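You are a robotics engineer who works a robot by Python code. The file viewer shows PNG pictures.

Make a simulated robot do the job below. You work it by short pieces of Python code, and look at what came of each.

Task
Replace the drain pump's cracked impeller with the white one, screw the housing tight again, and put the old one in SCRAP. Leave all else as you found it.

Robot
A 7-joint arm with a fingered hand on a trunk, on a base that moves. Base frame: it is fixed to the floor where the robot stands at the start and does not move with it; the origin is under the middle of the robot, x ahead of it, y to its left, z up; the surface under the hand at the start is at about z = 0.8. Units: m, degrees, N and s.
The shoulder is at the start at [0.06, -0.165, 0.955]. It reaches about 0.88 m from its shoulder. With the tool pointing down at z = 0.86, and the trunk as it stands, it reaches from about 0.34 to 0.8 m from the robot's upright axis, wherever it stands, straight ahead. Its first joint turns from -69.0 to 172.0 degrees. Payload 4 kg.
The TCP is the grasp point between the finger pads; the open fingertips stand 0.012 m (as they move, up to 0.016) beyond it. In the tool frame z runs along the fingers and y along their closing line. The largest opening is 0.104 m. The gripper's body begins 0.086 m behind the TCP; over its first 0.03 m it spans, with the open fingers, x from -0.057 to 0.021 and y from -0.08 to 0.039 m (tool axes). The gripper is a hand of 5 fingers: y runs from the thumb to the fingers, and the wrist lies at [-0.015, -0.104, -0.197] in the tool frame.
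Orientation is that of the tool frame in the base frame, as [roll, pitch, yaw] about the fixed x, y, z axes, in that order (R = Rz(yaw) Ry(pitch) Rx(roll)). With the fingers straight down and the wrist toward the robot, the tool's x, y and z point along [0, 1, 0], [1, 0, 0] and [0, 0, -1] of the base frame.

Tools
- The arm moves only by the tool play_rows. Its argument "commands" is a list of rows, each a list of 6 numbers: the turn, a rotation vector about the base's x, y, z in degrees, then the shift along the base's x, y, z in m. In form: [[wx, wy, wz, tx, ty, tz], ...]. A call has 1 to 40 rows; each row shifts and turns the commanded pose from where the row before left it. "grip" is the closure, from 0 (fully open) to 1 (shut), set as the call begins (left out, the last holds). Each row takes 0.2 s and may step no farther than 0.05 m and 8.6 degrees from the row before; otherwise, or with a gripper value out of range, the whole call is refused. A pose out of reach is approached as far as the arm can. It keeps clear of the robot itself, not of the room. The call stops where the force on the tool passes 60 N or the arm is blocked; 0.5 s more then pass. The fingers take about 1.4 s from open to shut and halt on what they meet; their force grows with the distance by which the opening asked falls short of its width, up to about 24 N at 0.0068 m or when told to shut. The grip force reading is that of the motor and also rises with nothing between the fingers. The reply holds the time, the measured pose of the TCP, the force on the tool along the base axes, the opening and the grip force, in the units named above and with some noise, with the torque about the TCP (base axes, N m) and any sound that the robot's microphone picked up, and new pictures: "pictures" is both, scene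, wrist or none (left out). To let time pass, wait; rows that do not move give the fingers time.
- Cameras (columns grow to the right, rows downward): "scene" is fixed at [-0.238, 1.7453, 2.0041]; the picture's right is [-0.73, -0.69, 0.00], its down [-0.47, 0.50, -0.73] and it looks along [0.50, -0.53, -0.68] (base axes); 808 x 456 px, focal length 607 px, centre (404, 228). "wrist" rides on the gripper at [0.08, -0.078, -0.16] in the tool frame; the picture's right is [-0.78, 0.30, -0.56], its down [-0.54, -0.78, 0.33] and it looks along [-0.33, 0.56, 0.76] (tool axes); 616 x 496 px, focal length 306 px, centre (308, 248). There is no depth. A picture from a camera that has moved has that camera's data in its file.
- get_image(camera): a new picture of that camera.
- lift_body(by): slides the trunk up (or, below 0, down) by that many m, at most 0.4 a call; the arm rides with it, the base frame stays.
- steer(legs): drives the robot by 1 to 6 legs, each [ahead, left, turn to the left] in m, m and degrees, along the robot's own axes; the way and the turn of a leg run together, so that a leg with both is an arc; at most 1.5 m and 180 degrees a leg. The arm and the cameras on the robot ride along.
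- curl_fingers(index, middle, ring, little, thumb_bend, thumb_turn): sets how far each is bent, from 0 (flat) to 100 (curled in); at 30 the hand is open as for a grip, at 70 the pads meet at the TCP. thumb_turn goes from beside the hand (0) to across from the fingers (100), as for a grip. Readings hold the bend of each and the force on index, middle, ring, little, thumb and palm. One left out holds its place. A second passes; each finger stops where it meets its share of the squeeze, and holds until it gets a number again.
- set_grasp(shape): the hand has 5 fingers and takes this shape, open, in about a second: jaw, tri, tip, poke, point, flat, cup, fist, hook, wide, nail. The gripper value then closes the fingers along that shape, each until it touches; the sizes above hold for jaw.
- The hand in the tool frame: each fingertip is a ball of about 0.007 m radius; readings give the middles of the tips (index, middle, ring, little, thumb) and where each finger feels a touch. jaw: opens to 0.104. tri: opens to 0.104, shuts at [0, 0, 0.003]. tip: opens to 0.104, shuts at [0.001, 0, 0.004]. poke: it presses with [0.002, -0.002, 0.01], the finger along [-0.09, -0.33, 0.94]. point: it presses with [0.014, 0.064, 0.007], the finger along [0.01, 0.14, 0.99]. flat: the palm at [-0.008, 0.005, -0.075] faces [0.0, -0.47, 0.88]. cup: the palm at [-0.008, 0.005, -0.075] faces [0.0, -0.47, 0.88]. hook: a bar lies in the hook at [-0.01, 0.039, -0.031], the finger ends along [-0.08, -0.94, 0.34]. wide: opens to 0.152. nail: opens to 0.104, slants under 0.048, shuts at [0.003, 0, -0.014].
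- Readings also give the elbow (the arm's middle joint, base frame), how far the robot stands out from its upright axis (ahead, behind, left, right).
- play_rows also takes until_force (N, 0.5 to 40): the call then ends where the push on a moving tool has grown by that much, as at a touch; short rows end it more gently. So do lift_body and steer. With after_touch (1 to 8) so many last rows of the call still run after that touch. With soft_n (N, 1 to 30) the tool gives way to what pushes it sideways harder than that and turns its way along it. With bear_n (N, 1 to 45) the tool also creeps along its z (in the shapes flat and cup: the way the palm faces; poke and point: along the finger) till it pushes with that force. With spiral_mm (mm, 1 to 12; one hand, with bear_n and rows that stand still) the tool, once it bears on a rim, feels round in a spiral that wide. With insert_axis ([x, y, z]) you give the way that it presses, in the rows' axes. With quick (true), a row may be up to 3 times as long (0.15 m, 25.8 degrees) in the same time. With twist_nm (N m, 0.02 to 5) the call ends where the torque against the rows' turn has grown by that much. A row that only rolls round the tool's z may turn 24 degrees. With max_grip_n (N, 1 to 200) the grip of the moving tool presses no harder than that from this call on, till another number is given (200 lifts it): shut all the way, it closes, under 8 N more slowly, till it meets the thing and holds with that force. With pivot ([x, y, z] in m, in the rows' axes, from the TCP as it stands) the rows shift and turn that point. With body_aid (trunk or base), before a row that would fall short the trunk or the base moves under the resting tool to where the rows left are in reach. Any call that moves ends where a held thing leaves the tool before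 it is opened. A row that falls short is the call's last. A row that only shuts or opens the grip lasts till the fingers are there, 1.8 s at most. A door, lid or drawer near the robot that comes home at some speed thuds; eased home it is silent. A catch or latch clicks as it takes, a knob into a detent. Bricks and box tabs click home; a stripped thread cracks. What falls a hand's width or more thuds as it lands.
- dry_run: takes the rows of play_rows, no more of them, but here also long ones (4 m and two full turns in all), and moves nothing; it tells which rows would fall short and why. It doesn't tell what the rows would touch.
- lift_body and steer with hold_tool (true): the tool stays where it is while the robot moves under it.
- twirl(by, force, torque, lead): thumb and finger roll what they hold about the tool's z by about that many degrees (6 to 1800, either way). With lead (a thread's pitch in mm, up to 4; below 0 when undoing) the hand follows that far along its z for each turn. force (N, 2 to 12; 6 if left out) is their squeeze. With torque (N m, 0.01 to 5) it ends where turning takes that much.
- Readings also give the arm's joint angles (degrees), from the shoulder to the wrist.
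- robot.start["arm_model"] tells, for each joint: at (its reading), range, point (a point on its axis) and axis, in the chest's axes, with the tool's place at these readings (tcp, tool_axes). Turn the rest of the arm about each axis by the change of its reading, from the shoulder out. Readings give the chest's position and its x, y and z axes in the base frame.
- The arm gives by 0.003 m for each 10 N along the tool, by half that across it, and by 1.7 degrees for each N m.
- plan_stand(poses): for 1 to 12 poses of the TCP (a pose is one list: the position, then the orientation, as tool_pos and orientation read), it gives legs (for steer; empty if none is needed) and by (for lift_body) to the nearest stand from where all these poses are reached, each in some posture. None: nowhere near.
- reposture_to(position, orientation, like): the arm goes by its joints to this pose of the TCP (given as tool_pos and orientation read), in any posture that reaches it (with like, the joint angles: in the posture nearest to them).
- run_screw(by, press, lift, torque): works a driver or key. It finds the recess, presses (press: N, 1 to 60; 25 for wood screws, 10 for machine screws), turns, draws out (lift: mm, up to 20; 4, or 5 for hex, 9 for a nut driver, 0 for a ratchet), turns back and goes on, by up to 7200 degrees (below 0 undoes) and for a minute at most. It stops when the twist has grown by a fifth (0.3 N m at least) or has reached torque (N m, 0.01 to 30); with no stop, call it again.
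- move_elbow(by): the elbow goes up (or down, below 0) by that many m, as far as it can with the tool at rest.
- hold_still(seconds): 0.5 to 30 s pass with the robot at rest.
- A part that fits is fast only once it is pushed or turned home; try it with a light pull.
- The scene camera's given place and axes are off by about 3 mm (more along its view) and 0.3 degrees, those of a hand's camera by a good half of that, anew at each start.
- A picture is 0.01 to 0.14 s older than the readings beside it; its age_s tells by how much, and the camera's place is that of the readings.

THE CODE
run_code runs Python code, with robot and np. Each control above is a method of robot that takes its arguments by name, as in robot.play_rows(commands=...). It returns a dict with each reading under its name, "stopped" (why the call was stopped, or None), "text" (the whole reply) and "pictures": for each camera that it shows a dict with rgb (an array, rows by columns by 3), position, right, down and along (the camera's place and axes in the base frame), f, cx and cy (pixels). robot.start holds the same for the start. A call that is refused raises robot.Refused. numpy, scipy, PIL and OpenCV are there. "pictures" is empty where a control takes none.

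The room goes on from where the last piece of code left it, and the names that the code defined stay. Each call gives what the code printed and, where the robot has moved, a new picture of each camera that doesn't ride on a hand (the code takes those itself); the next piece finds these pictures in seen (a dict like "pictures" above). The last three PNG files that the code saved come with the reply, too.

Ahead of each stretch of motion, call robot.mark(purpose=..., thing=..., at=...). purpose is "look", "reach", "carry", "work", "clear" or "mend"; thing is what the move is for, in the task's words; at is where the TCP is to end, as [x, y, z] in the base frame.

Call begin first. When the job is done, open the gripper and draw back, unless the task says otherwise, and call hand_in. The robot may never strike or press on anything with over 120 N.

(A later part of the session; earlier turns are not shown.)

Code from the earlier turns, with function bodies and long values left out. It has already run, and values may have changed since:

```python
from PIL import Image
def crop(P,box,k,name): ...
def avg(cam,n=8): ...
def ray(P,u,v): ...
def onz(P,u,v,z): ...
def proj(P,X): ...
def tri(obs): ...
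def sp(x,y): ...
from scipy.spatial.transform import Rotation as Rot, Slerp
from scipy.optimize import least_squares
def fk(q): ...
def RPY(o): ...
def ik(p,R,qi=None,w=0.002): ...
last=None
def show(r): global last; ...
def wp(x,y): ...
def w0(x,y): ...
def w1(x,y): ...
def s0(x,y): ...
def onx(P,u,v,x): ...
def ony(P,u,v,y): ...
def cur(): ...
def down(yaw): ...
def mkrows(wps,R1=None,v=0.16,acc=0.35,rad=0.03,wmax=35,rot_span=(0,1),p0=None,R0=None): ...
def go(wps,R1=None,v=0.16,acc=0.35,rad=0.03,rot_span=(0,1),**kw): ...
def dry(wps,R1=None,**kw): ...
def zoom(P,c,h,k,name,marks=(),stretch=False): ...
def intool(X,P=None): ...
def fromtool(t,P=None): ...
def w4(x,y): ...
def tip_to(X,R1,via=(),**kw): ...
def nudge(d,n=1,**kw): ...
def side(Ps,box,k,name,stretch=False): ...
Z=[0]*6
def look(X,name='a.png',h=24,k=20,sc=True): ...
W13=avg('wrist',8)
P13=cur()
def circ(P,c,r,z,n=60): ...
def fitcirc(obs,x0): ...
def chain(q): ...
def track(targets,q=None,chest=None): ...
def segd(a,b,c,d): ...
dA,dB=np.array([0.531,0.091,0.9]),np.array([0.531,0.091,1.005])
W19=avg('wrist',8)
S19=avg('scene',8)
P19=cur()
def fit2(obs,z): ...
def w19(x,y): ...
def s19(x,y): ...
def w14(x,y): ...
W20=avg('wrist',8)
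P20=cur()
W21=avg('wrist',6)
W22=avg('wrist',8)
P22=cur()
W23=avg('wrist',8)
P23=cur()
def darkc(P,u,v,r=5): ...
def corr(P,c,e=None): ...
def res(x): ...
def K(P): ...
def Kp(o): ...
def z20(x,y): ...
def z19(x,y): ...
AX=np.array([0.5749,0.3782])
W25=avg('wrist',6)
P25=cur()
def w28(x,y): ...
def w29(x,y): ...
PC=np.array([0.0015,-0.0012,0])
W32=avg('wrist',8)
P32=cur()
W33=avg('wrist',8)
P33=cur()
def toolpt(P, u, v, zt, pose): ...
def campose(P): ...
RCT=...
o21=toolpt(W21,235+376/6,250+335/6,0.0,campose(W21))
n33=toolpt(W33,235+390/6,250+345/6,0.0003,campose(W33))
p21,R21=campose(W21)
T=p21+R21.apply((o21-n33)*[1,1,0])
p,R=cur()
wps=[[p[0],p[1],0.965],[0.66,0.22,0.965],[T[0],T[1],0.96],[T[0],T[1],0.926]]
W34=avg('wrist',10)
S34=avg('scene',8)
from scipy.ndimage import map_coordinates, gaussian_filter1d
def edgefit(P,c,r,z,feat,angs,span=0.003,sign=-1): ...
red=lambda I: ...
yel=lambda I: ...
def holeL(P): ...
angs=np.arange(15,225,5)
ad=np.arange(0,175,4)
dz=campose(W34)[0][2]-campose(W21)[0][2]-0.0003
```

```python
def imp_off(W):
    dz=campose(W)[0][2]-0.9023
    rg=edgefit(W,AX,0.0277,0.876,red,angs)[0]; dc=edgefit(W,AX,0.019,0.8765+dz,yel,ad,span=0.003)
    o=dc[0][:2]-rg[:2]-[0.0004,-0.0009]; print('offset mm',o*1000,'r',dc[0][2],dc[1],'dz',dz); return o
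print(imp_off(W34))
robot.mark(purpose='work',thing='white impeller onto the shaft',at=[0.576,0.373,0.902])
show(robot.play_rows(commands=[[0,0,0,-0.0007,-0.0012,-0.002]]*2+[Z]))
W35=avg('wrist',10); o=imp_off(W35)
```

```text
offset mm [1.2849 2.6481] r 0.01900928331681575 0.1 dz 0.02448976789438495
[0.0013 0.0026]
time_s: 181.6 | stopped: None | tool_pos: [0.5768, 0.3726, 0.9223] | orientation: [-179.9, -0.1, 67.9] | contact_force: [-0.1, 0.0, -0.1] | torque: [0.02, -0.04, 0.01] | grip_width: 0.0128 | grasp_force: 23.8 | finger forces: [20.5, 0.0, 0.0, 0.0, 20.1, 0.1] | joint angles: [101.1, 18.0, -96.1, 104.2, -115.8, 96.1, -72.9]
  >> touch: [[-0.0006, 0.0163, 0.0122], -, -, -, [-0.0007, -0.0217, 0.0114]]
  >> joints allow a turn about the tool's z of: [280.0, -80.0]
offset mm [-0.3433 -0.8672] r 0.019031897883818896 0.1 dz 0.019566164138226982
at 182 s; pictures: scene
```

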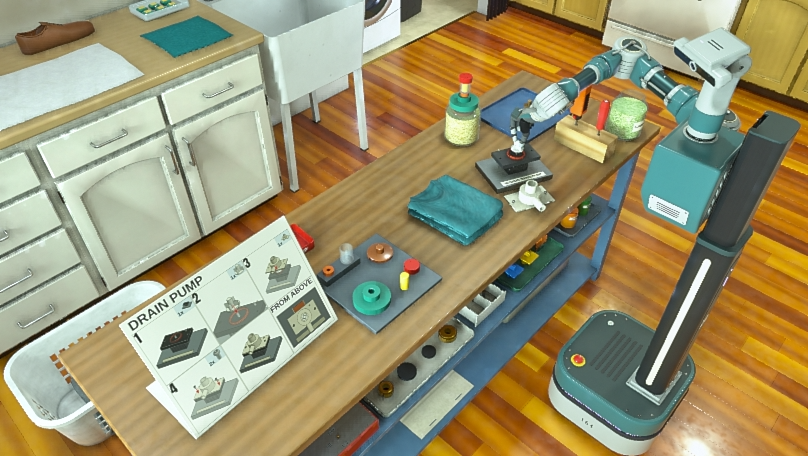

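```python
show(robot.play_rows(commands=[[0,0,0,0.0002,0.0005,-0.0015]]+[[0,0,0,0,0,-0.0015]]*15,until_force=2.5))
W36=avg('wrist',8); o=imp_off(W36)
side([W21,W36],(205,250,345,380),5,'a.png')
```

```text
time_s: 183.3 | stopped: stopped in row 6: the force on the tool changed by as much as was asked; the commanded pose now lies on the row's line, as far along as the tool got | tool_pos: [0.5757, 0.3727, 0.9179] | orientation: [-179.9, -0.2, 67.9] | contact_force: [0.5, -0.5, 1.5] | torque: [0.01, -0.01, 0.0] | grip_width: 0.0127 | grasp_force: 24.2 | finger forces: [21.1, 0.1, 0.1, 0.0, 20.2, 0.0] | joint angles: [100.6, 17.9, -96.4, 104.2, -116.3, 95.8, -72.7]
  >> touch: [[-0.0009, 0.0164, 0.0121], -, -, -, [0.0006, -0.0217, 0.0121]]
  >> joints allow a turn about the tool's z of: [280.0, -80.0]
  >> stopped in row 6: the force on the tool changed by as much as was asked; the commanded pose now lies on the row's line, as far along as the tool got
offset mm [-0.1346 -0.9593] r 0.019153314681270035 0.1 dz 0.014583839136645182
at 183 s; pictures: scene, a.png
```

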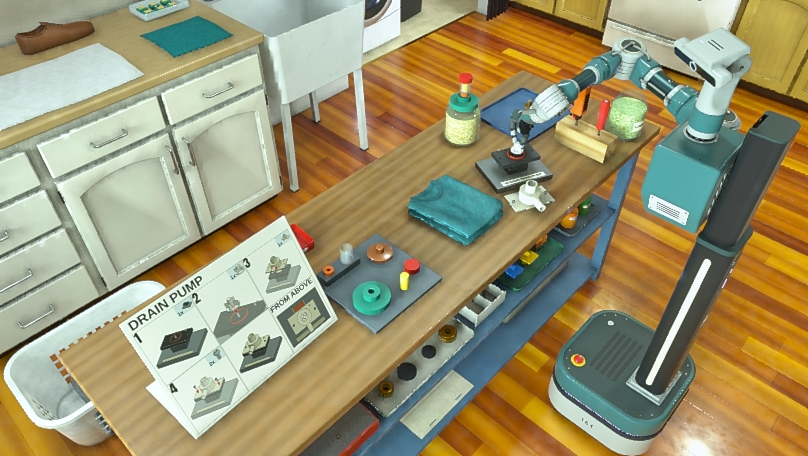

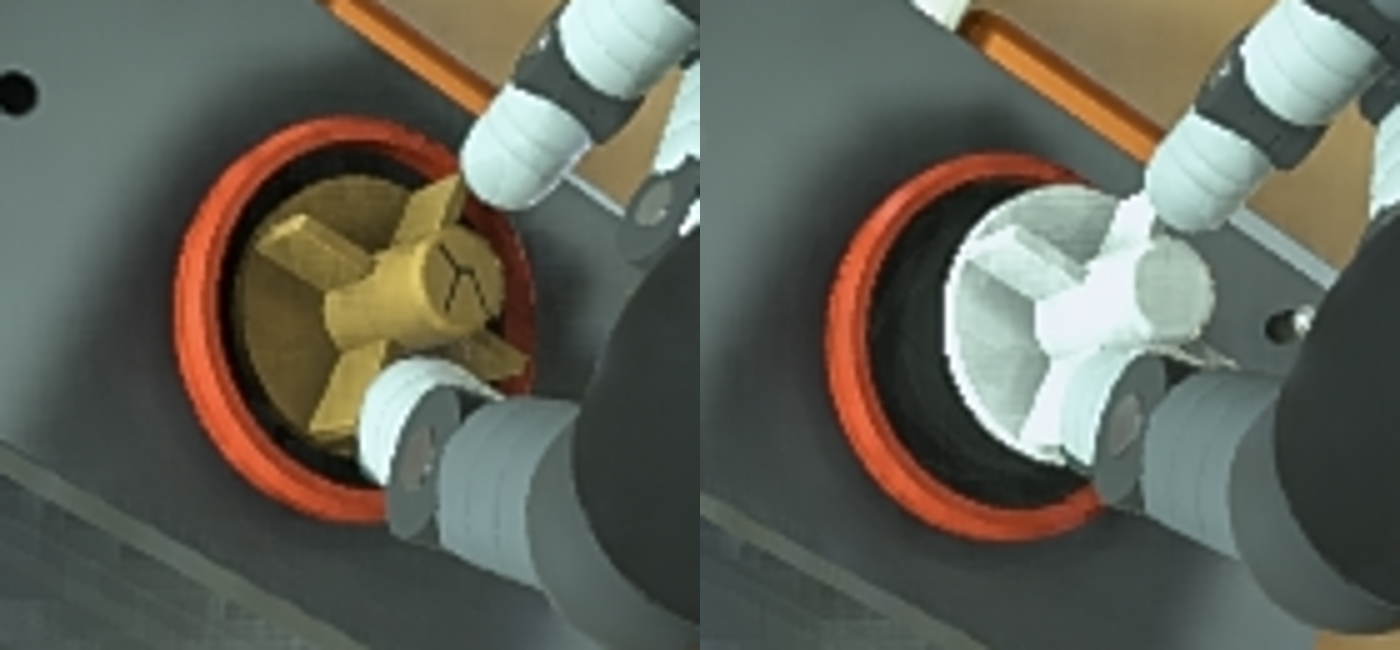

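```python
show(robot.play_rows(commands=[[0,0,0,0.0001,0.0005,0.0006],[0,0,0,0.0001,0.0006,0]]+[[0,0,0,0,0,-0.0012]]*16,until_force=4))
W37=avg('wrist',8); o=imp_off(W37)
side([W21,W37],(205,250,345,380),5,'a.png')
```

```text
time_s: 185.4 | stopped: stopped in row 8: the force on the tool changed by as much as was asked; the commanded pose now lies on the row's line, as far along as the tool got | tool_pos: [0.5763, 0.3737, 0.9141] | orientation: [-179.9, -0.2, 67.9] | contact_force: [0.3, -0.2, -0.7] | torque: [-0.04, 0.0, -0.01] | grip_width: 0.0075 | grasp_force: 23.9 | finger forces: [0.1, 0.0, 0.1, 0.1, 0.0, 0.1] | joint angles: [100.5, 17.7, -96.6, 104.1, -116.5, 95.7, -72.5]
  >> joints allow a turn about the tool's z of: [280.0, -80.0]
  >> stopped in row 8: the force on the tool changed by as much as was asked; the commanded pose now lies on the row's line, as far along as the tool got
offset mm [-1.9212  6.0947] r 0.017021597586153178 0.18 dz 0.013333219084098347
at 185 s; pictures: scene, a.png
```

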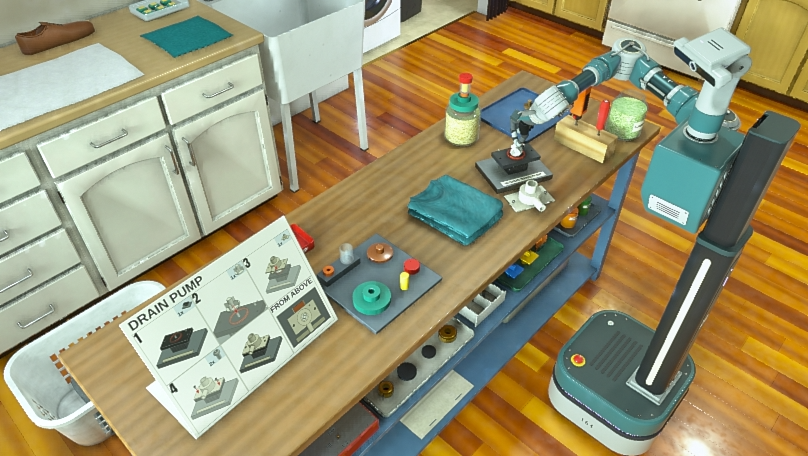

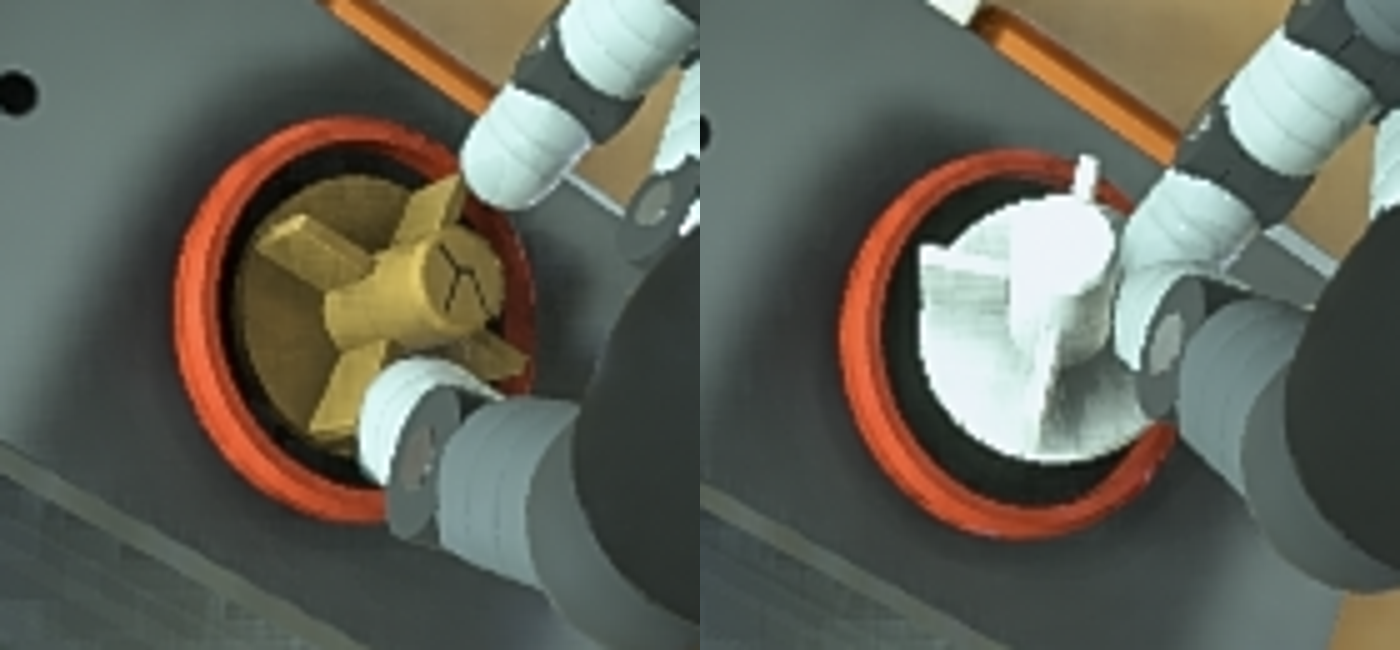

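```python
r=show(robot.hold_still(seconds=0.5)); print(r['fingertips'])
W38=avg('wrist',10); S38=avg('scene',10)
def enh(P,box,k,name,gamma=3):
    a=P['rgb'][box[1]:box[3],box[0]:box[2]].astype(float)/255
    Image.fromarray((a**gamma*255).astype(np.uint8)).resize(((box[2]-box[0])*k,(box[3]-box[1])*k),Image.BICUBIC).save(name)
enh(W38,(230,270,320,360),11,'a.png',2.5)
side([S19,S34,S38],(500,135,535,170),14,'b.png')
```

```text
time_s: 185.9 | stopped: None | tool_pos: [0.5764, 0.3738, 0.9143] | orientation: [-179.9, -0.2, 67.9] | contact_force: [1.2, -0.4, 0.7] | torque: [-0.06, 0.02, -0.01] | grip_width: 0.0 | grasp_force: 9.8 | finger forces: [0.8, 0.1, 0.0, 0.1, 0.5, 0.1] | joint angles: [100.5, 17.7, -96.6, 104.1, -116.5, 95.7, -72.5]
  >> mean force: [0.26, 0.38, -0.03]
  >> touch: [[0.0002, 0.0034, 0.0088], -, -, -, [0.0002, -0.0001, 0.0085]]
[[0.0006, 0.0053, 0.0051], [-0.0088, -0.0037, -0.0471], [-0.0245, -0.0071, -0.0565], [-0.0353, -0.009, -0.0619], [0.0, -0.0051, 0.0043]]
at 186 s; pictures: scene, a.png, b.png
```

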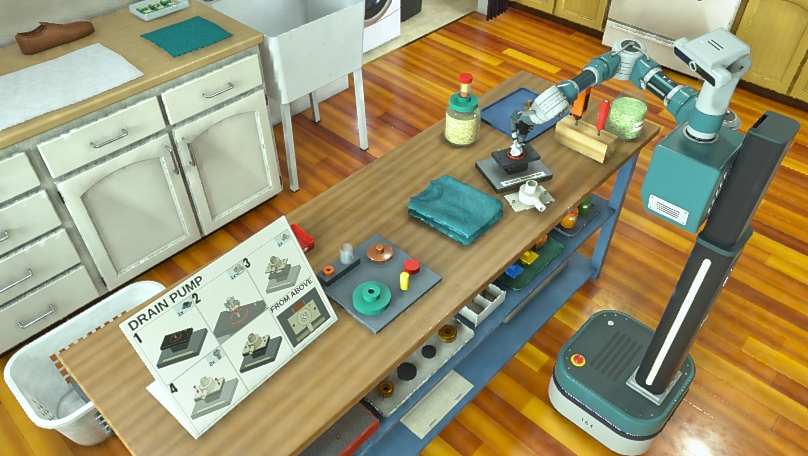

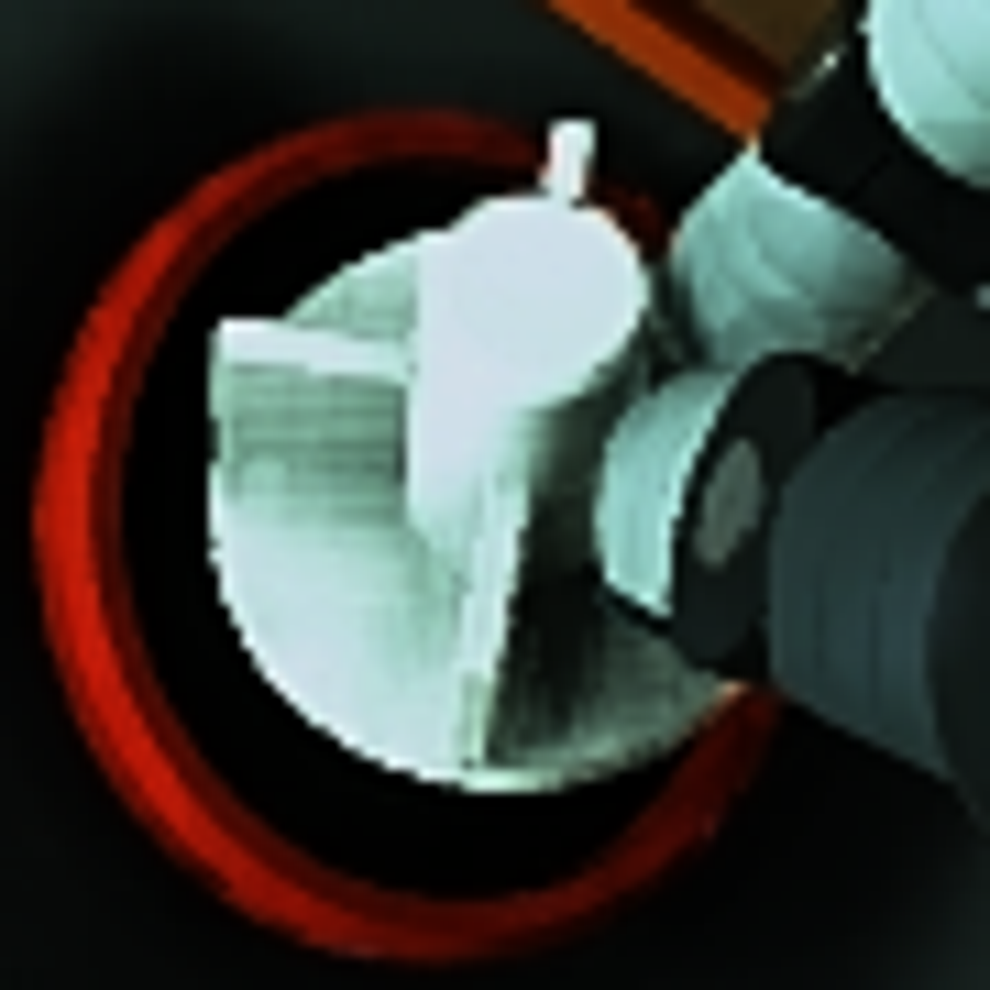

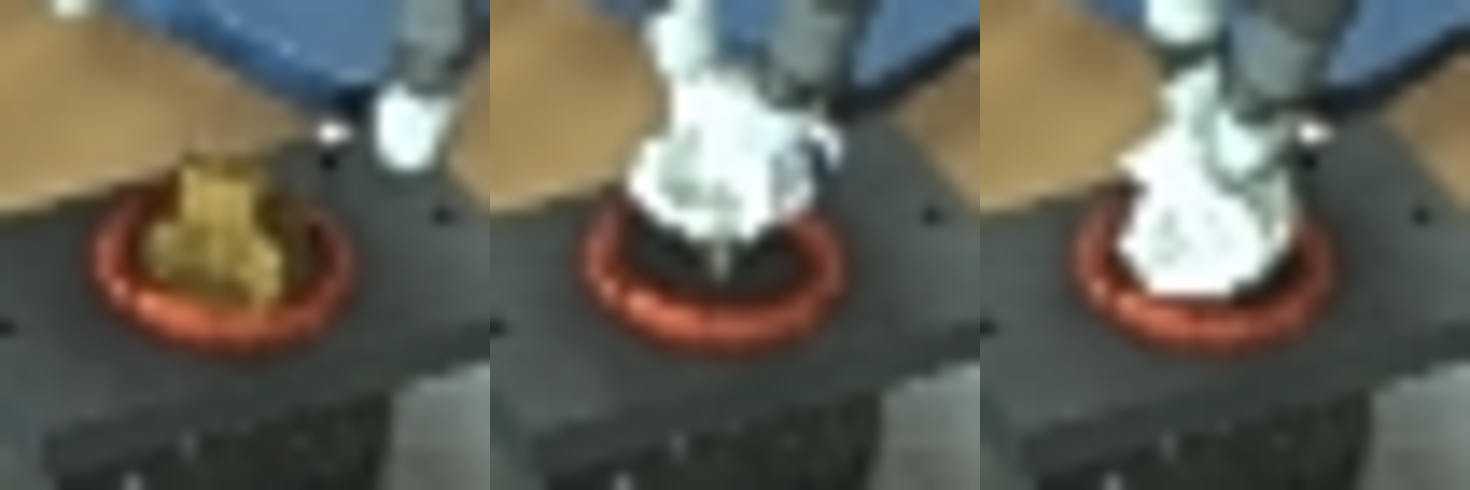

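```python
def e38(x,y): return np.array([230+x/11,270+y/11])
def fitimp(Q,ptsobs,rim,x0,extra=None):
    a=np.linspace(0,2*np.pi,240)
    def f(x):
        R=Rot.from_rotvec([x[3],x[4],0])*Rot.from_rotvec([0,0,x[5]]); out=[]
        for m,uv in ptsobs: out+=list(proj(Q,x[:3]+R.apply(m))-uv)
        cir=proj(Q,x[:3]+R.apply(np.c_[0.0193*np.cos(a),0.0193*np.sin(a),np.full(240,0.0015)]))
        for uv in rim:
            d=np.linalg.norm(cir-uv,axis=1); i=d.argmin(); t=cir[(i+1)%240]-cir[i-1]; t/=np.linalg.norm(t); out.append(t[0]*(uv-cir[i])[1]-t[1]*(uv-cir[i])[0])
        if extra: out+=list(extra(x,R))
        return np.array(out)
    s=least_squares(f,x0,x_scale=[.001]*3+[.02]*3); x=s.x; R=Rot.from_rotvec([x[3],x[4],0])*Rot.from_rotvec([0,0,x[5]])
    print('mouth',x[:3],'axis',R.apply([0,0,1]),'tilt',np.degrees(np.hypot(x[3],x[4])).round(1),'spin',np.degrees(x[5]).round(1),'hub top',x[:3]+R.apply([0,0,0.027]),'res',s.fun.round(1))
    return x,R
Q=K(W38)
po=[([0,0,0.027],e38(550,295)),([0,0.019,0.0155],e38(225,338)),([-0.019,0,0.0155],e38(478,680)),([0.019,0,0.0155],e38(573,128)),([-0.019,0,0.0025],e38(470,765))]
rim=[e38(*p) for p in [(290,320),(430,233),(212,480),(260,660),(380,765),(520,790),(640,760),(735,695)]]
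x,Ri=fitimp(Q,po,rim,[*AX,0.885,-0.3,0.2,-0.2])
print('ring',edgefit(W38,AX,0.0277,0.876,red,np.arange(60,230,5))[0])
print('tips',fromtool(last['fingertips'][0],campose(W38)),fromtool(last['fingertips'][4],campose(W38)))
for a in range(0,360,45): print(a,x[:3]+Ri.apply([0.0193*np.cos(np.radians(a)),0.0193*np.sin(np.radians(a)),0]))
# check the fit on the held, level impeller
Q2=K(W36)
def e36(x,y): return np.array([205+(x-700)/5,250+y/5])
_=fitimp(Q2,[([0,0,0.027],e36(1173,289)),([0,0.019,0.0155],e36(1010,232)),([0,-0.019,0.0155],e36(1232,360))],[e36(*p) for p in [(945,320),(965,250),(1010,200),(1070,186),(965,400),(1020,450)]],[*AX,0.89,0,0,-0.4])
```

```text
mouth [0.5743 0.378  0.8845] axis [0.2649 0.3981 0.8783] tilt 28.6 spin -12.1 hub top [0.5814 0.3888 0.9082] res [-0.2 -0.  -0.3  0.1  0.3  0.2  0.4 -0.1 -0.3  0.5 -0.3  0.5 -0.2  0.
  0.7  0.4  0.  -0.1]
ring [0.5742 0.3791 0.0278]
tips [0.5805 0.3727 0.9106] [0.5706 0.376  0.9114]
0 [0.5927 0.3733 0.8811]
45 [0.5893 0.3867 0.876 ]
90 [0.5771 0.3951 0.8759]
135 [0.5633 0.3934 0.8808]
180 [0.5559 0.3828 0.8879]
225 [0.5593 0.3693 0.8929]
270 [0.5714 0.361  0.8931]
315 [0.5853 0.3626 0.8881]
mouth [0.5762 0.3776 0.8869] axis [ 0.0051 -0.0384  0.9992] tilt 2.2 spin -20.9 hub top [0.5763 0.3765 0.9139] res [ 0.  -0.5 -0.2  0.8  0.1  1.   0.2 -0.9 -0.5  0.2  0.9  0.2]
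at 186 s; pictures: none, as the robot has not moved
```

```python
robot.mark(purpose='mend',thing='white impeller',at=[0.5716,0.3666,0.911])
u=np.array([0.554,0.833,0])
d=-0.0045*u+[0,0,-0.0012]
show(robot.play_rows(commands=[[0,0,0,*(d/4)]]*4+[Z,Z],until_force=3))
W39=avg('wrist',8); S39=avg('scene',8)
enh(W39,(230,265,320,355),11,'a.png',2.5)
side([S38,S39],(500,135,535,170),14,'b.png')
```

```text
time_s: 187.7 | stopped: None | tool_pos: [0.5755, 0.3693, 0.9141] | orientation: [-179.9, -0.2, 67.9] | contact_force: [-0.1, 0.3, 0.7] | torque: [0.03, -0.01, -0.03] | grip_width: 0.0 | grasp_force: 10.8 | finger forces: [0.0, 0.0, 0.1, 0.0, 0.1, 0.0] | joint angles: [100.4, 18.5, -96.7, 105.0, -116.6, 95.7, -72.3]
  >> mean force: [0.19, -0.71, 0.98]
  >> joints allow a turn about the tool's z of: [280.0, -80.0]
at 188 s; pictures: scene, a.png, b.png
```

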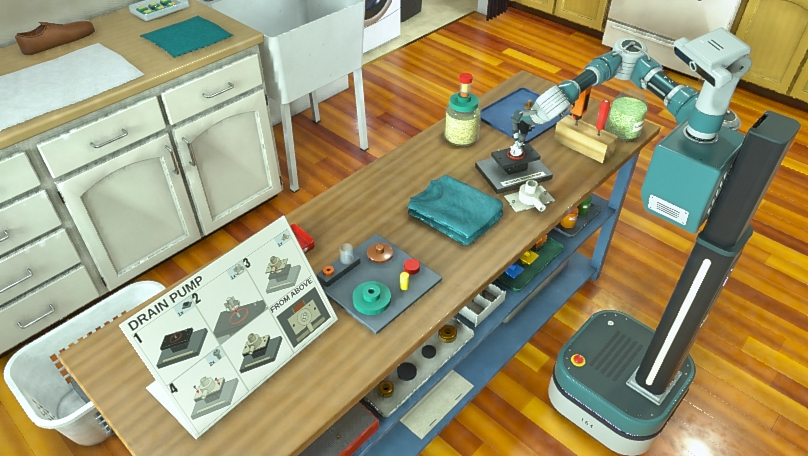

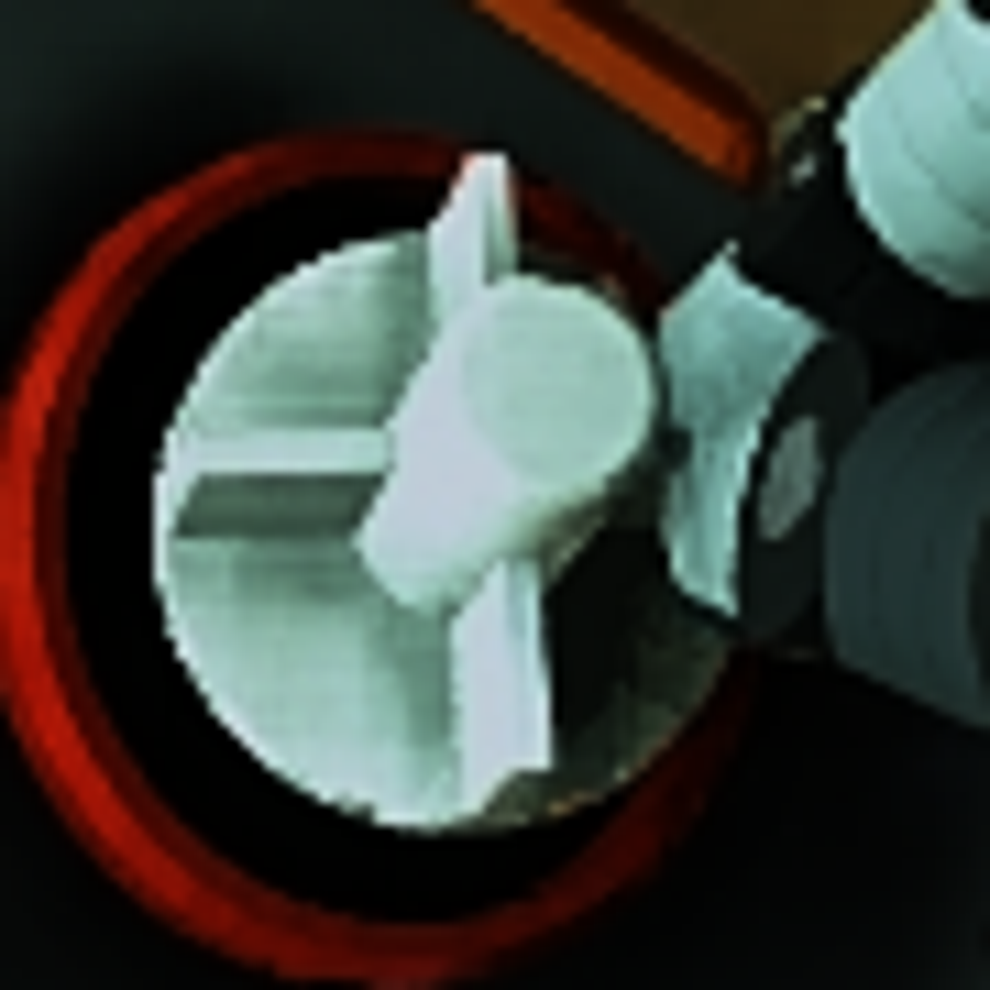

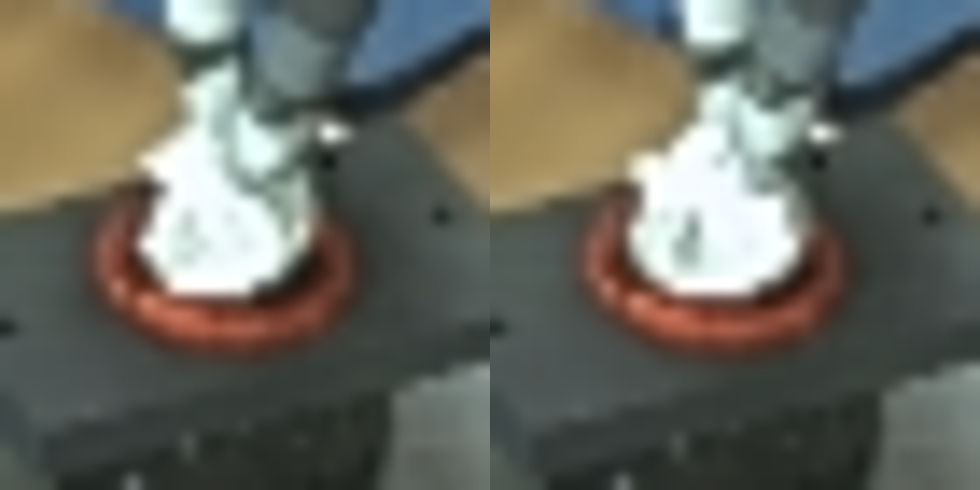

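```python
def e39(x,y): return np.array([230+x/11,265+y/11])
po=[([0,0,0.027],e39(556,380)),([0,0.019,0.0155],e39(200,452)),([-0.019,0,0.0155],e39(540,765)),([0.019,0,0.0155],e39(495,157)),([-0.019,0,0.0025],e39(470,820))]
rim=[e39(*p) for p in [(425,230),(290,272),(190,385),(155,510),(190,675),(300,792),(440,833),(580,805),(690,710)]]
x,Ri=fitimp(K(W39),po,rim,[*AX,0.885,-0.1,0.1,0])
print('ring',edgefit(W39,AX,0.0277,0.876,red,np.arange(40,230,5))[0])
print(last['fingertips'])
print('tips',fromtool(last['fingertips'][0],campose(W39)),fromtool(last['fingertips'][4],campose(W39)))
```

```text
mouth [0.5751 0.3768 0.8819] axis [0.115  0.2352 0.9651] tilt 15.2 spin 2.6 hub top [0.5782 0.3832 0.908 ] res [ 0.6  0.4 -0.4 -0.3 -0.6  0.2 -0.2  0.   0.7  0.1  0.6  0.1 -0.6 -0.5
  0.3  0.7  0.4  0.  -0.3]
ring [0.5748 0.3783 0.0275]
[[0.0023, 0.0027, 0.0038], [-0.0079, -0.0031, -0.0573], [-0.0244, -0.0043, -0.0649], [-0.0367, -0.006, -0.0707], [-0.0031, -0.0022, 0.003]]
tips [0.578  0.3695 0.9095] [0.5714 0.3663 0.9103]
at 188 s; pictures: none, as the robot has not moved
```

```python
R1=down(47.6); hubp=x[:3]+Ri.apply([0,0,0.0205]); tgt=hubp+[0,0,0.0035]-R1.apply(PC); print(hubp,tgt)
robot.mark(purpose='mend',thing='white impeller',at=tgt.round(4).tolist())
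p,R=cur()
go([[p[0],p[1]-0.001,0.926]],v=0.04)
go([[tgt[0],tgt[1],0.926]],R1,v=0.04,grip=0.70)
W40=avg('wrist',8); print(last['fingertips'])
enh(W40,(225,265,315,355),11,'a.png',2.5)
print('ring',edgefit(W40,AX,0.0277,0.876,red,np.arange(20,200,5))[0])
```

```text
[0.5775 0.3816 0.9017] [0.5773 0.3797 0.9052]
time_s: 188.7 | stopped: None | tool_pos: [0.5749, 0.369, 0.9254] | orientation: [-179.9, -0.2, 67.9] | contact_force: [0.8, -0.9, 1.1] | torque: [0.01, -0.03, 0.02] | grip_width: 0.0 | grasp_force: 16.6 | finger forces: [0.0, 0.0, 0.1, 0.1, 0.1, 0.0] | joint angles: [101.4, 18.5, -95.9, 104.7, -115.5, 96.3, -73.1]
  >> joints allow a turn about the tool's z of: [280.0, -80.0]
time_s: 190.0 | stopped: None | tool_pos: [0.5747, 0.3799, 0.926] | orientation: [-179.9, 0.0, 47.5] | contact_force: [-0.2, 0.0, -0.5] | torque: [0.0, 0.02, 0.0] | grip_width: 0.0325 | grasp_force: 0.1 | finger forces: [0.1, 0.1, 0.0, 0.0, 0.1, 0.0] | joint angles: [104.4, 10.2, -99.8, 95.5, -106.8, 103.4, -55.8]
  >> joints allow a turn about the tool's z of: [260.0, -100.0]
[[-0.0003, 0.0239, 0.0039], [-0.0077, -0.0047, -0.0472], [-0.0253, -0.0069, -0.0551], [-0.0363, -0.009, -0.0618], [-0.0001, -0.024, 0.0032]]
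ring [0.5758 0.38   0.0274]
at 190 s; pictures: scene, a.png
```

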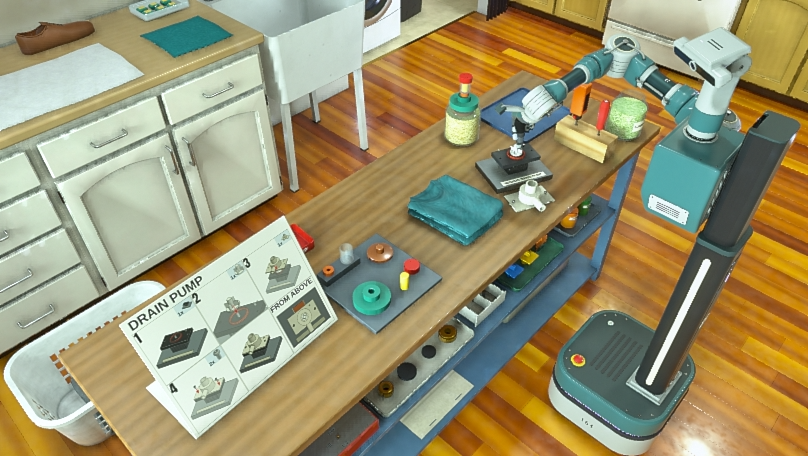

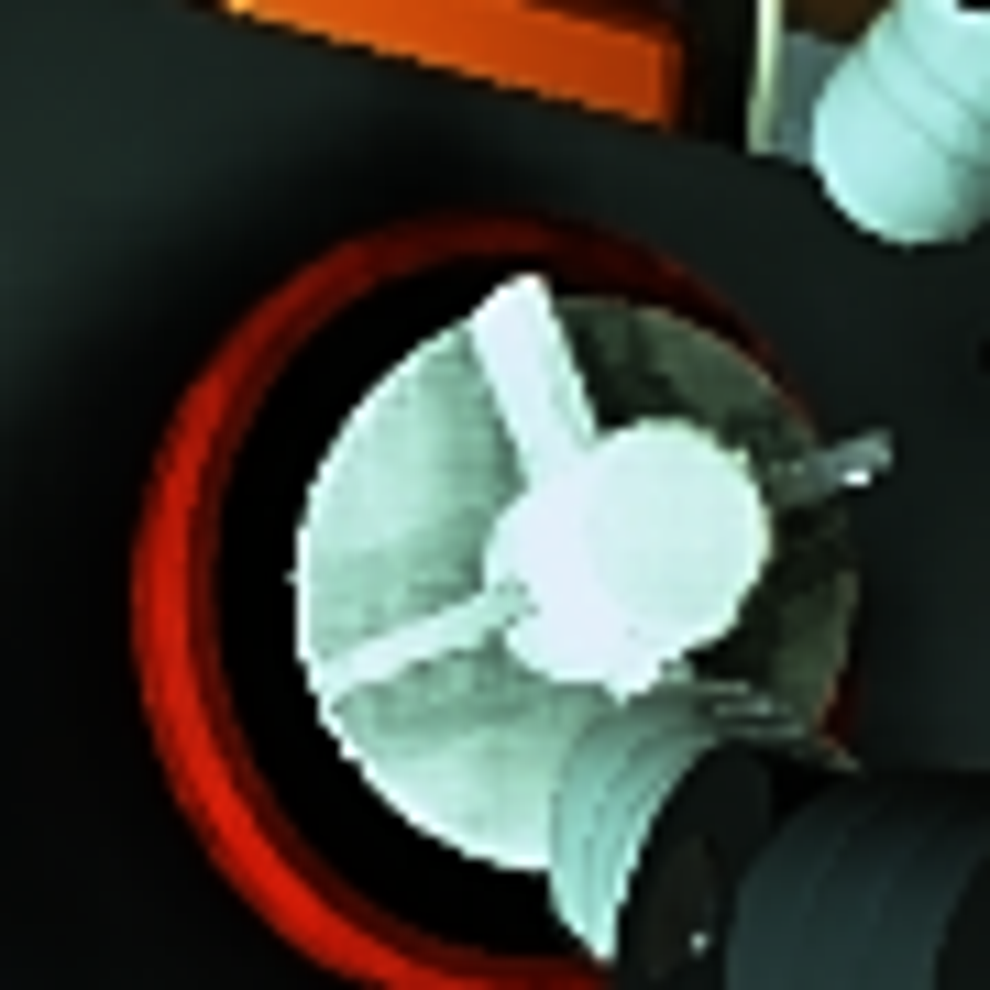

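```python
def e40(x,y): return np.array([225+x/11,265+y/11])
po=[([0,0,0.027],e40(672,530)),([0.019,0,0.0155],e40(535,278)),([0,-0.019,0.0155],e40(885,445)),([0,0.019,0.0155],e40(345,675))]
rim=[e40(*p) for p in [(470,320),(360,410),(297,580),(340,740),(450,840),(540,870),(620,297),(740,350),(858,590),(835,700)]]
x4,R4=fitimp(K(W40),po,rim,[*AX,0.882,-0.2,0.1,0])
print(tri([(K(W40),*e40(672,530)),(K(W39),*e39(556,380))]))
hubp=x4[:3]+R4.apply([0,0,0.0205]); cp=campose(W40)
print(hubp,intool(hubp,cp),cp[0])
```

```text
mouth [0.5757 0.3778 0.8831] axis [0.0316 0.2929 0.9556] tilt 17.1 spin 3.7 hub top [0.5765 0.3857 0.9089] res [-0.1  0.3 -0.9  0.1  0.5  0.3  0.6 -0.7 -0.1 -0.3  0.2  0.2 -0.2 -0.2
  0.1 -0.1  0.   0. ]
(array([0.5769, 0.387 , 0.9125]), [array([ 1. , -0.6]), array([-1.2,  0.3])])
[0.5763 0.3838 0.9026] [ 0.0016 -0.0021  0.0238] [0.5768 0.3811 0.9264]
at 190 s; pictures: none, as the robot has not moved
```

```python
def sync(W=None):
    global last
    W=W or avg('wrist',6); p,R=campose(W); last=dict(last); last['tool_pos']=p; last['orientation']=R.as_euler('xyz',degrees=True); return W
sync(W40)
show(robot.play_rows(commands=[[0,0,0,0,0,-0.0041]]*5,until_force=2))
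show(robot.play_rows(commands=[Z]*8,grip=1.0)); print(last['fingertips'])
W41=sync(); print(cur()[0])
enh(W41,(240,255,330,345),11,'a.png',2.5)
print('ring',edgefit(W41,AX,0.0277,0.876,red,np.arange(20,200,5))[0])
```

```text
time_s: 191.4 | stopped: None | tool_pos: [0.5769, 0.3798, 0.9069] | orientation: [-179.9, 0.0, 47.7] | contact_force: [-1.5, -0.5, 0.4] | torque: [0.01, -0.01, 0.0] | grip_width: 0.0325 | grasp_force: 0.1 | finger forces: [0.0, 0.0, 0.1, 0.0, 0.1, 0.0] | joint angles: [102.7, 10.0, -101.1, 95.8, -108.3, 102.1, -54.8]
  >> joints allow a turn about the tool's z of: [260.0, -100.0]
time_s: 194.8 | stopped: None | tool_pos: [0.5771, 0.3827, 0.9076] | orientation: [179.9, -0.4, 47.8] | contact_force: [5.9, 6.7, 1.5] | torque: [0.03, -0.05, 0.02] | grip_width: 0.0 | grasp_force: 24.5 | finger forces: [0.0, 0.1, 0.1, 0.0, 0.0, 0.0] | joint angles: [102.8, 9.9, -101.0, 95.7, -108.5, 102.0, -54.7]
  >> mean force: [3.05, 2.29, 1.06]
  >> joints allow a turn about the tool's z of: [260.0, -100.0]
[[0.002, 0.0041, 0.0028], [-0.0086, -0.0025, -0.0556], [-0.024, -0.0072, -0.0635], [-0.0361, -0.0065, -0.0672], [0.0016, -0.0039, 0.0031]]
[0.5781 0.3835 0.9079]
ring [0.5754 0.3789 0.0275]
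at 195 s; pictures: scene, a.png
```

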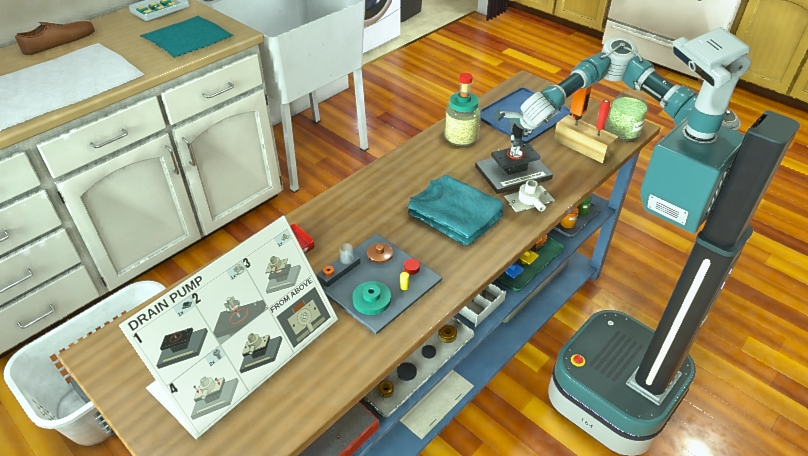

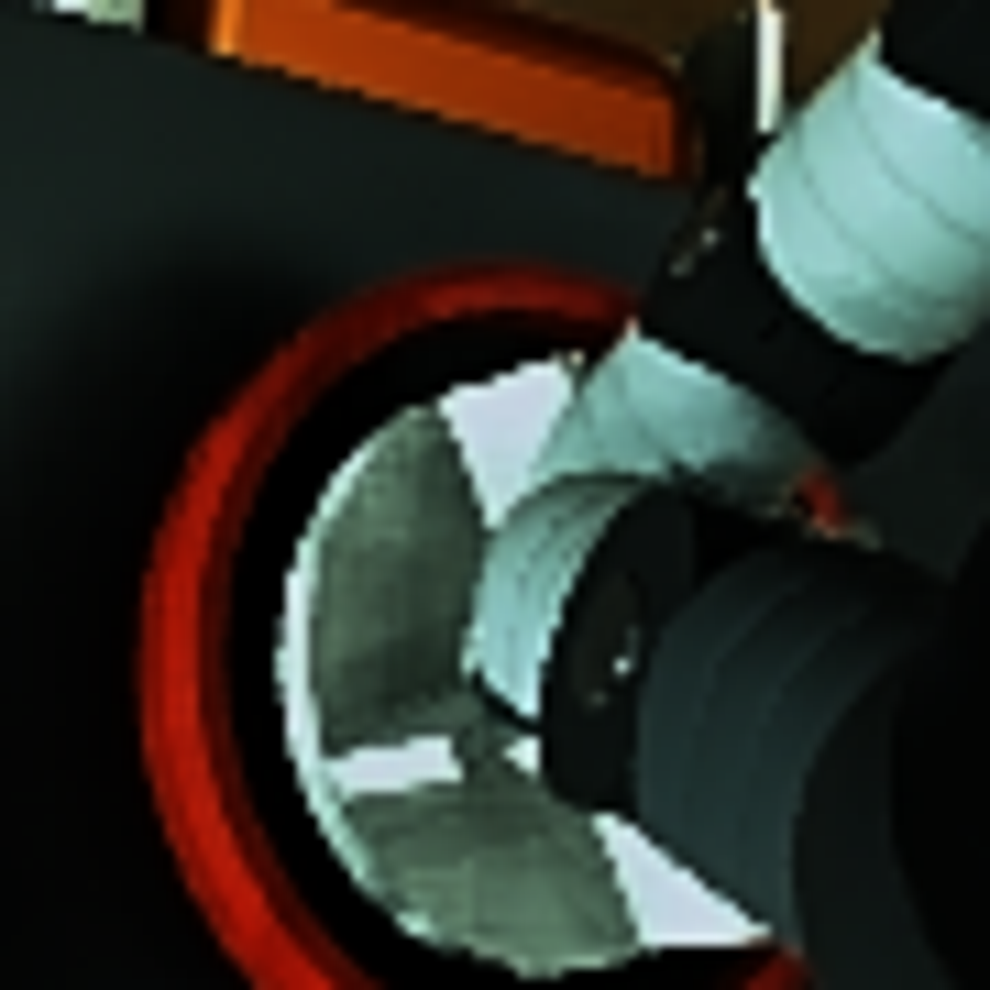

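```python
r=show(robot.hold_still(seconds=0.5)); print(r['fingertips'])
W42=sync(avg('wrist',10)); S42=avg('scene',10); print(cur()[0])
enh(W42,(240,265,330,355),11,'a.png',1.5)
side([S19,S39,S42],(500,135,535,170),14,'b.png')
```

```text
time_s: 195.3 | stopped: None | tool_pos: [0.5771, 0.3827, 0.9076] | orientation: [179.9, -0.4, 47.8] | contact_force: [5.5, 5.9, 0.3] | torque: [0.01, -0.02, 0.02] | grip_width: 0.0 | grasp_force: 23.6 | finger forces: [0.0, 0.1, 0.1, 0.0, 0.0, 0.1] | joint angles: [102.8, 9.9, -101.0, 95.8, -108.5, 102.0, -54.6]
  >> mean force: [5.91, 5.78, 1.31]
[[0.002, 0.0041, 0.0028], [-0.0076, -0.0023, -0.0596], [-0.0255, -0.0059, -0.0658], [-0.0368, -0.0066, -0.0711], [0.0016, -0.0039, 0.0031]]
[0.578  0.3835 0.9079]
at 195 s; pictures: scene, a.png, b.png
```

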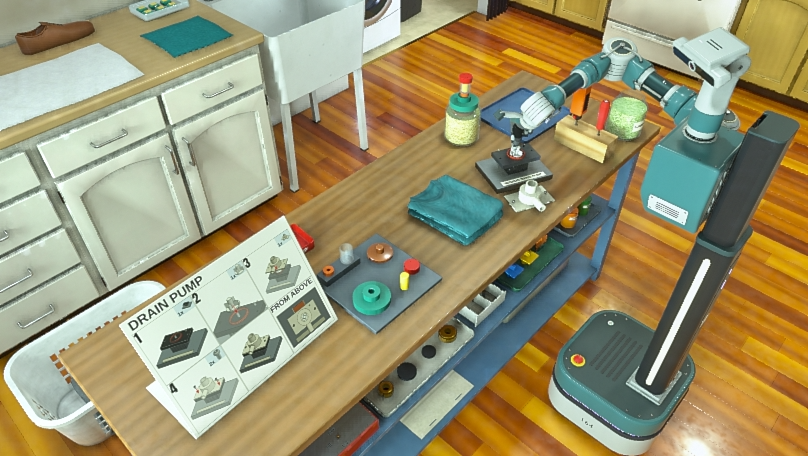

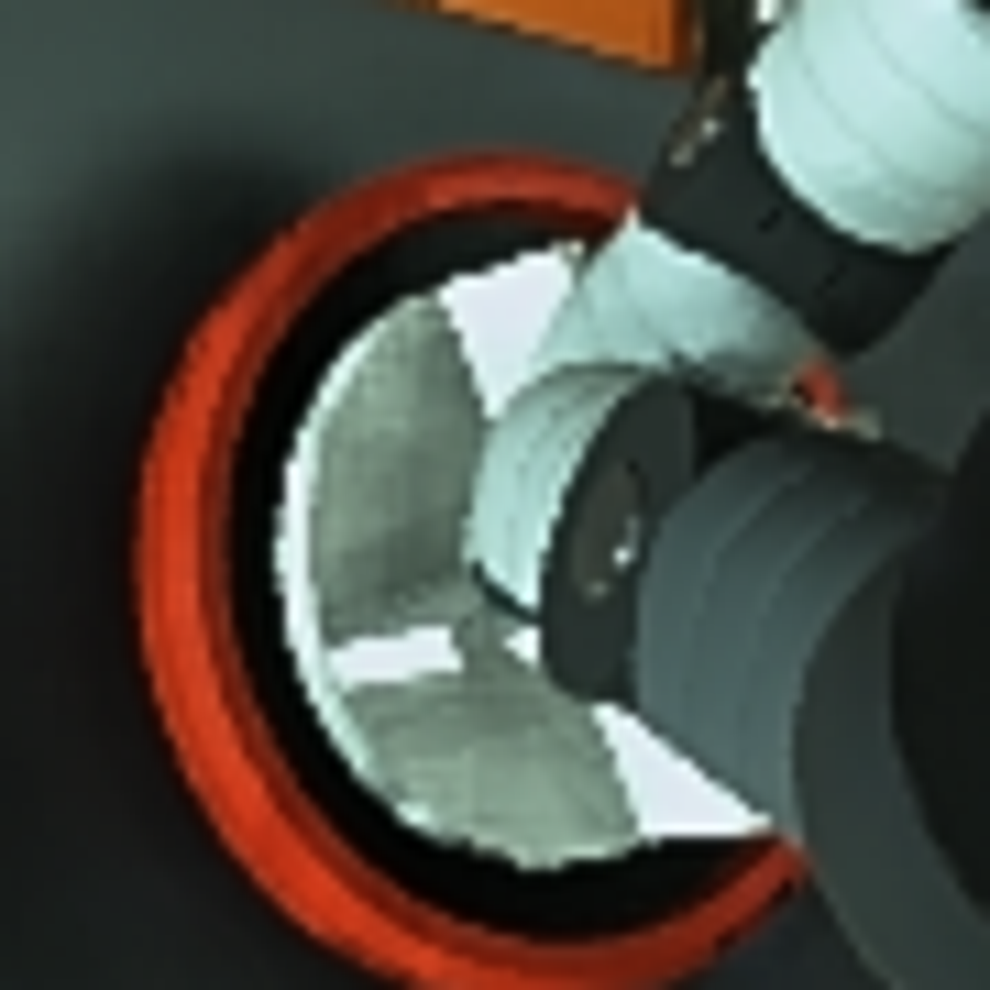

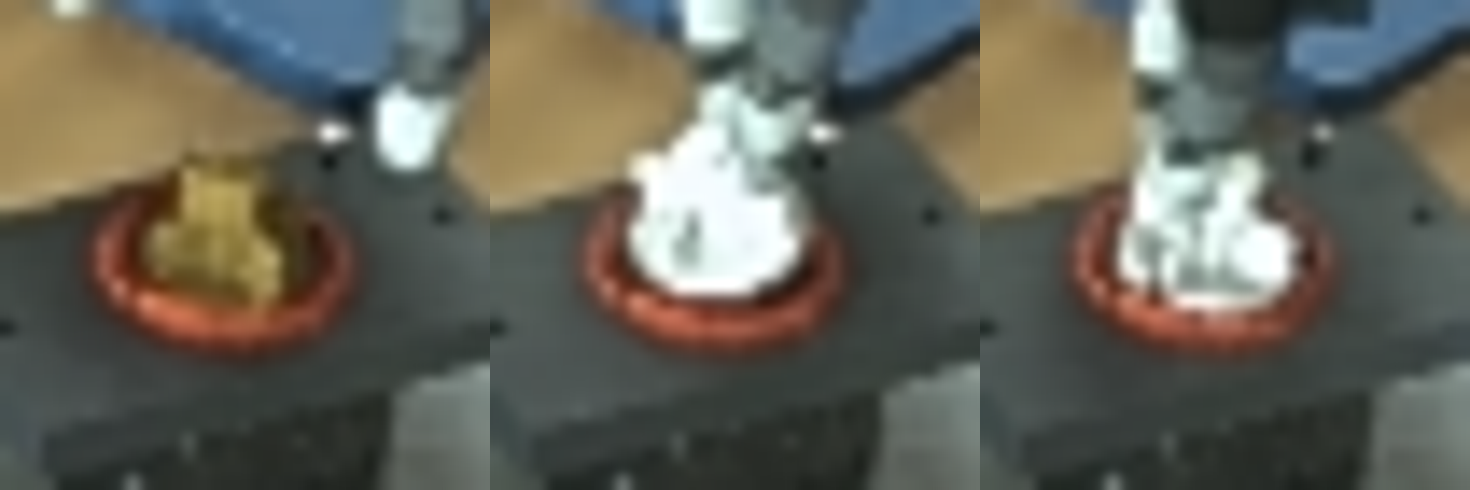

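```python
show(robot.play_rows(commands=[Z],grip=0.70))
W43=sync(avg('wrist',10)); S43=avg('scene',10); print(cur()[0])
enh(W43,(240,265,330,355),11,'a.png',2.5)
side([S19,S39,S43],(500,135,535,170),14,'b.png')
print('ring',edgefit(W43,AX,0.0277,0.876,red,np.arange(20,200,5))[0])
```

```text
time_s: 197.3 | stopped: None | tool_pos: [0.578, 0.383, 0.9071] | orientation: [-180.0, -0.4, 47.8] | contact_force: [0.3, 0.1, 0.3] | torque: [0.06, 0.0, 0.0] | grip_width: 0.0299 | grasp_force: 0.1 | finger forces: [0.0, 0.0, 0.1, 0.1, 0.0, 0.0] | joint angles: [102.7, 9.7, -100.9, 95.3, -108.4, 102.0, -54.9]
  >> mean force: [1.09, 0.79, -0.09]
  >> joints allow a turn about the tool's z of: [260.0, -100.0]
[0.5776 0.3828 0.9083]
ring [0.5749 0.3782 0.0277]
at 197 s; pictures: scene, a.png, b.png
```

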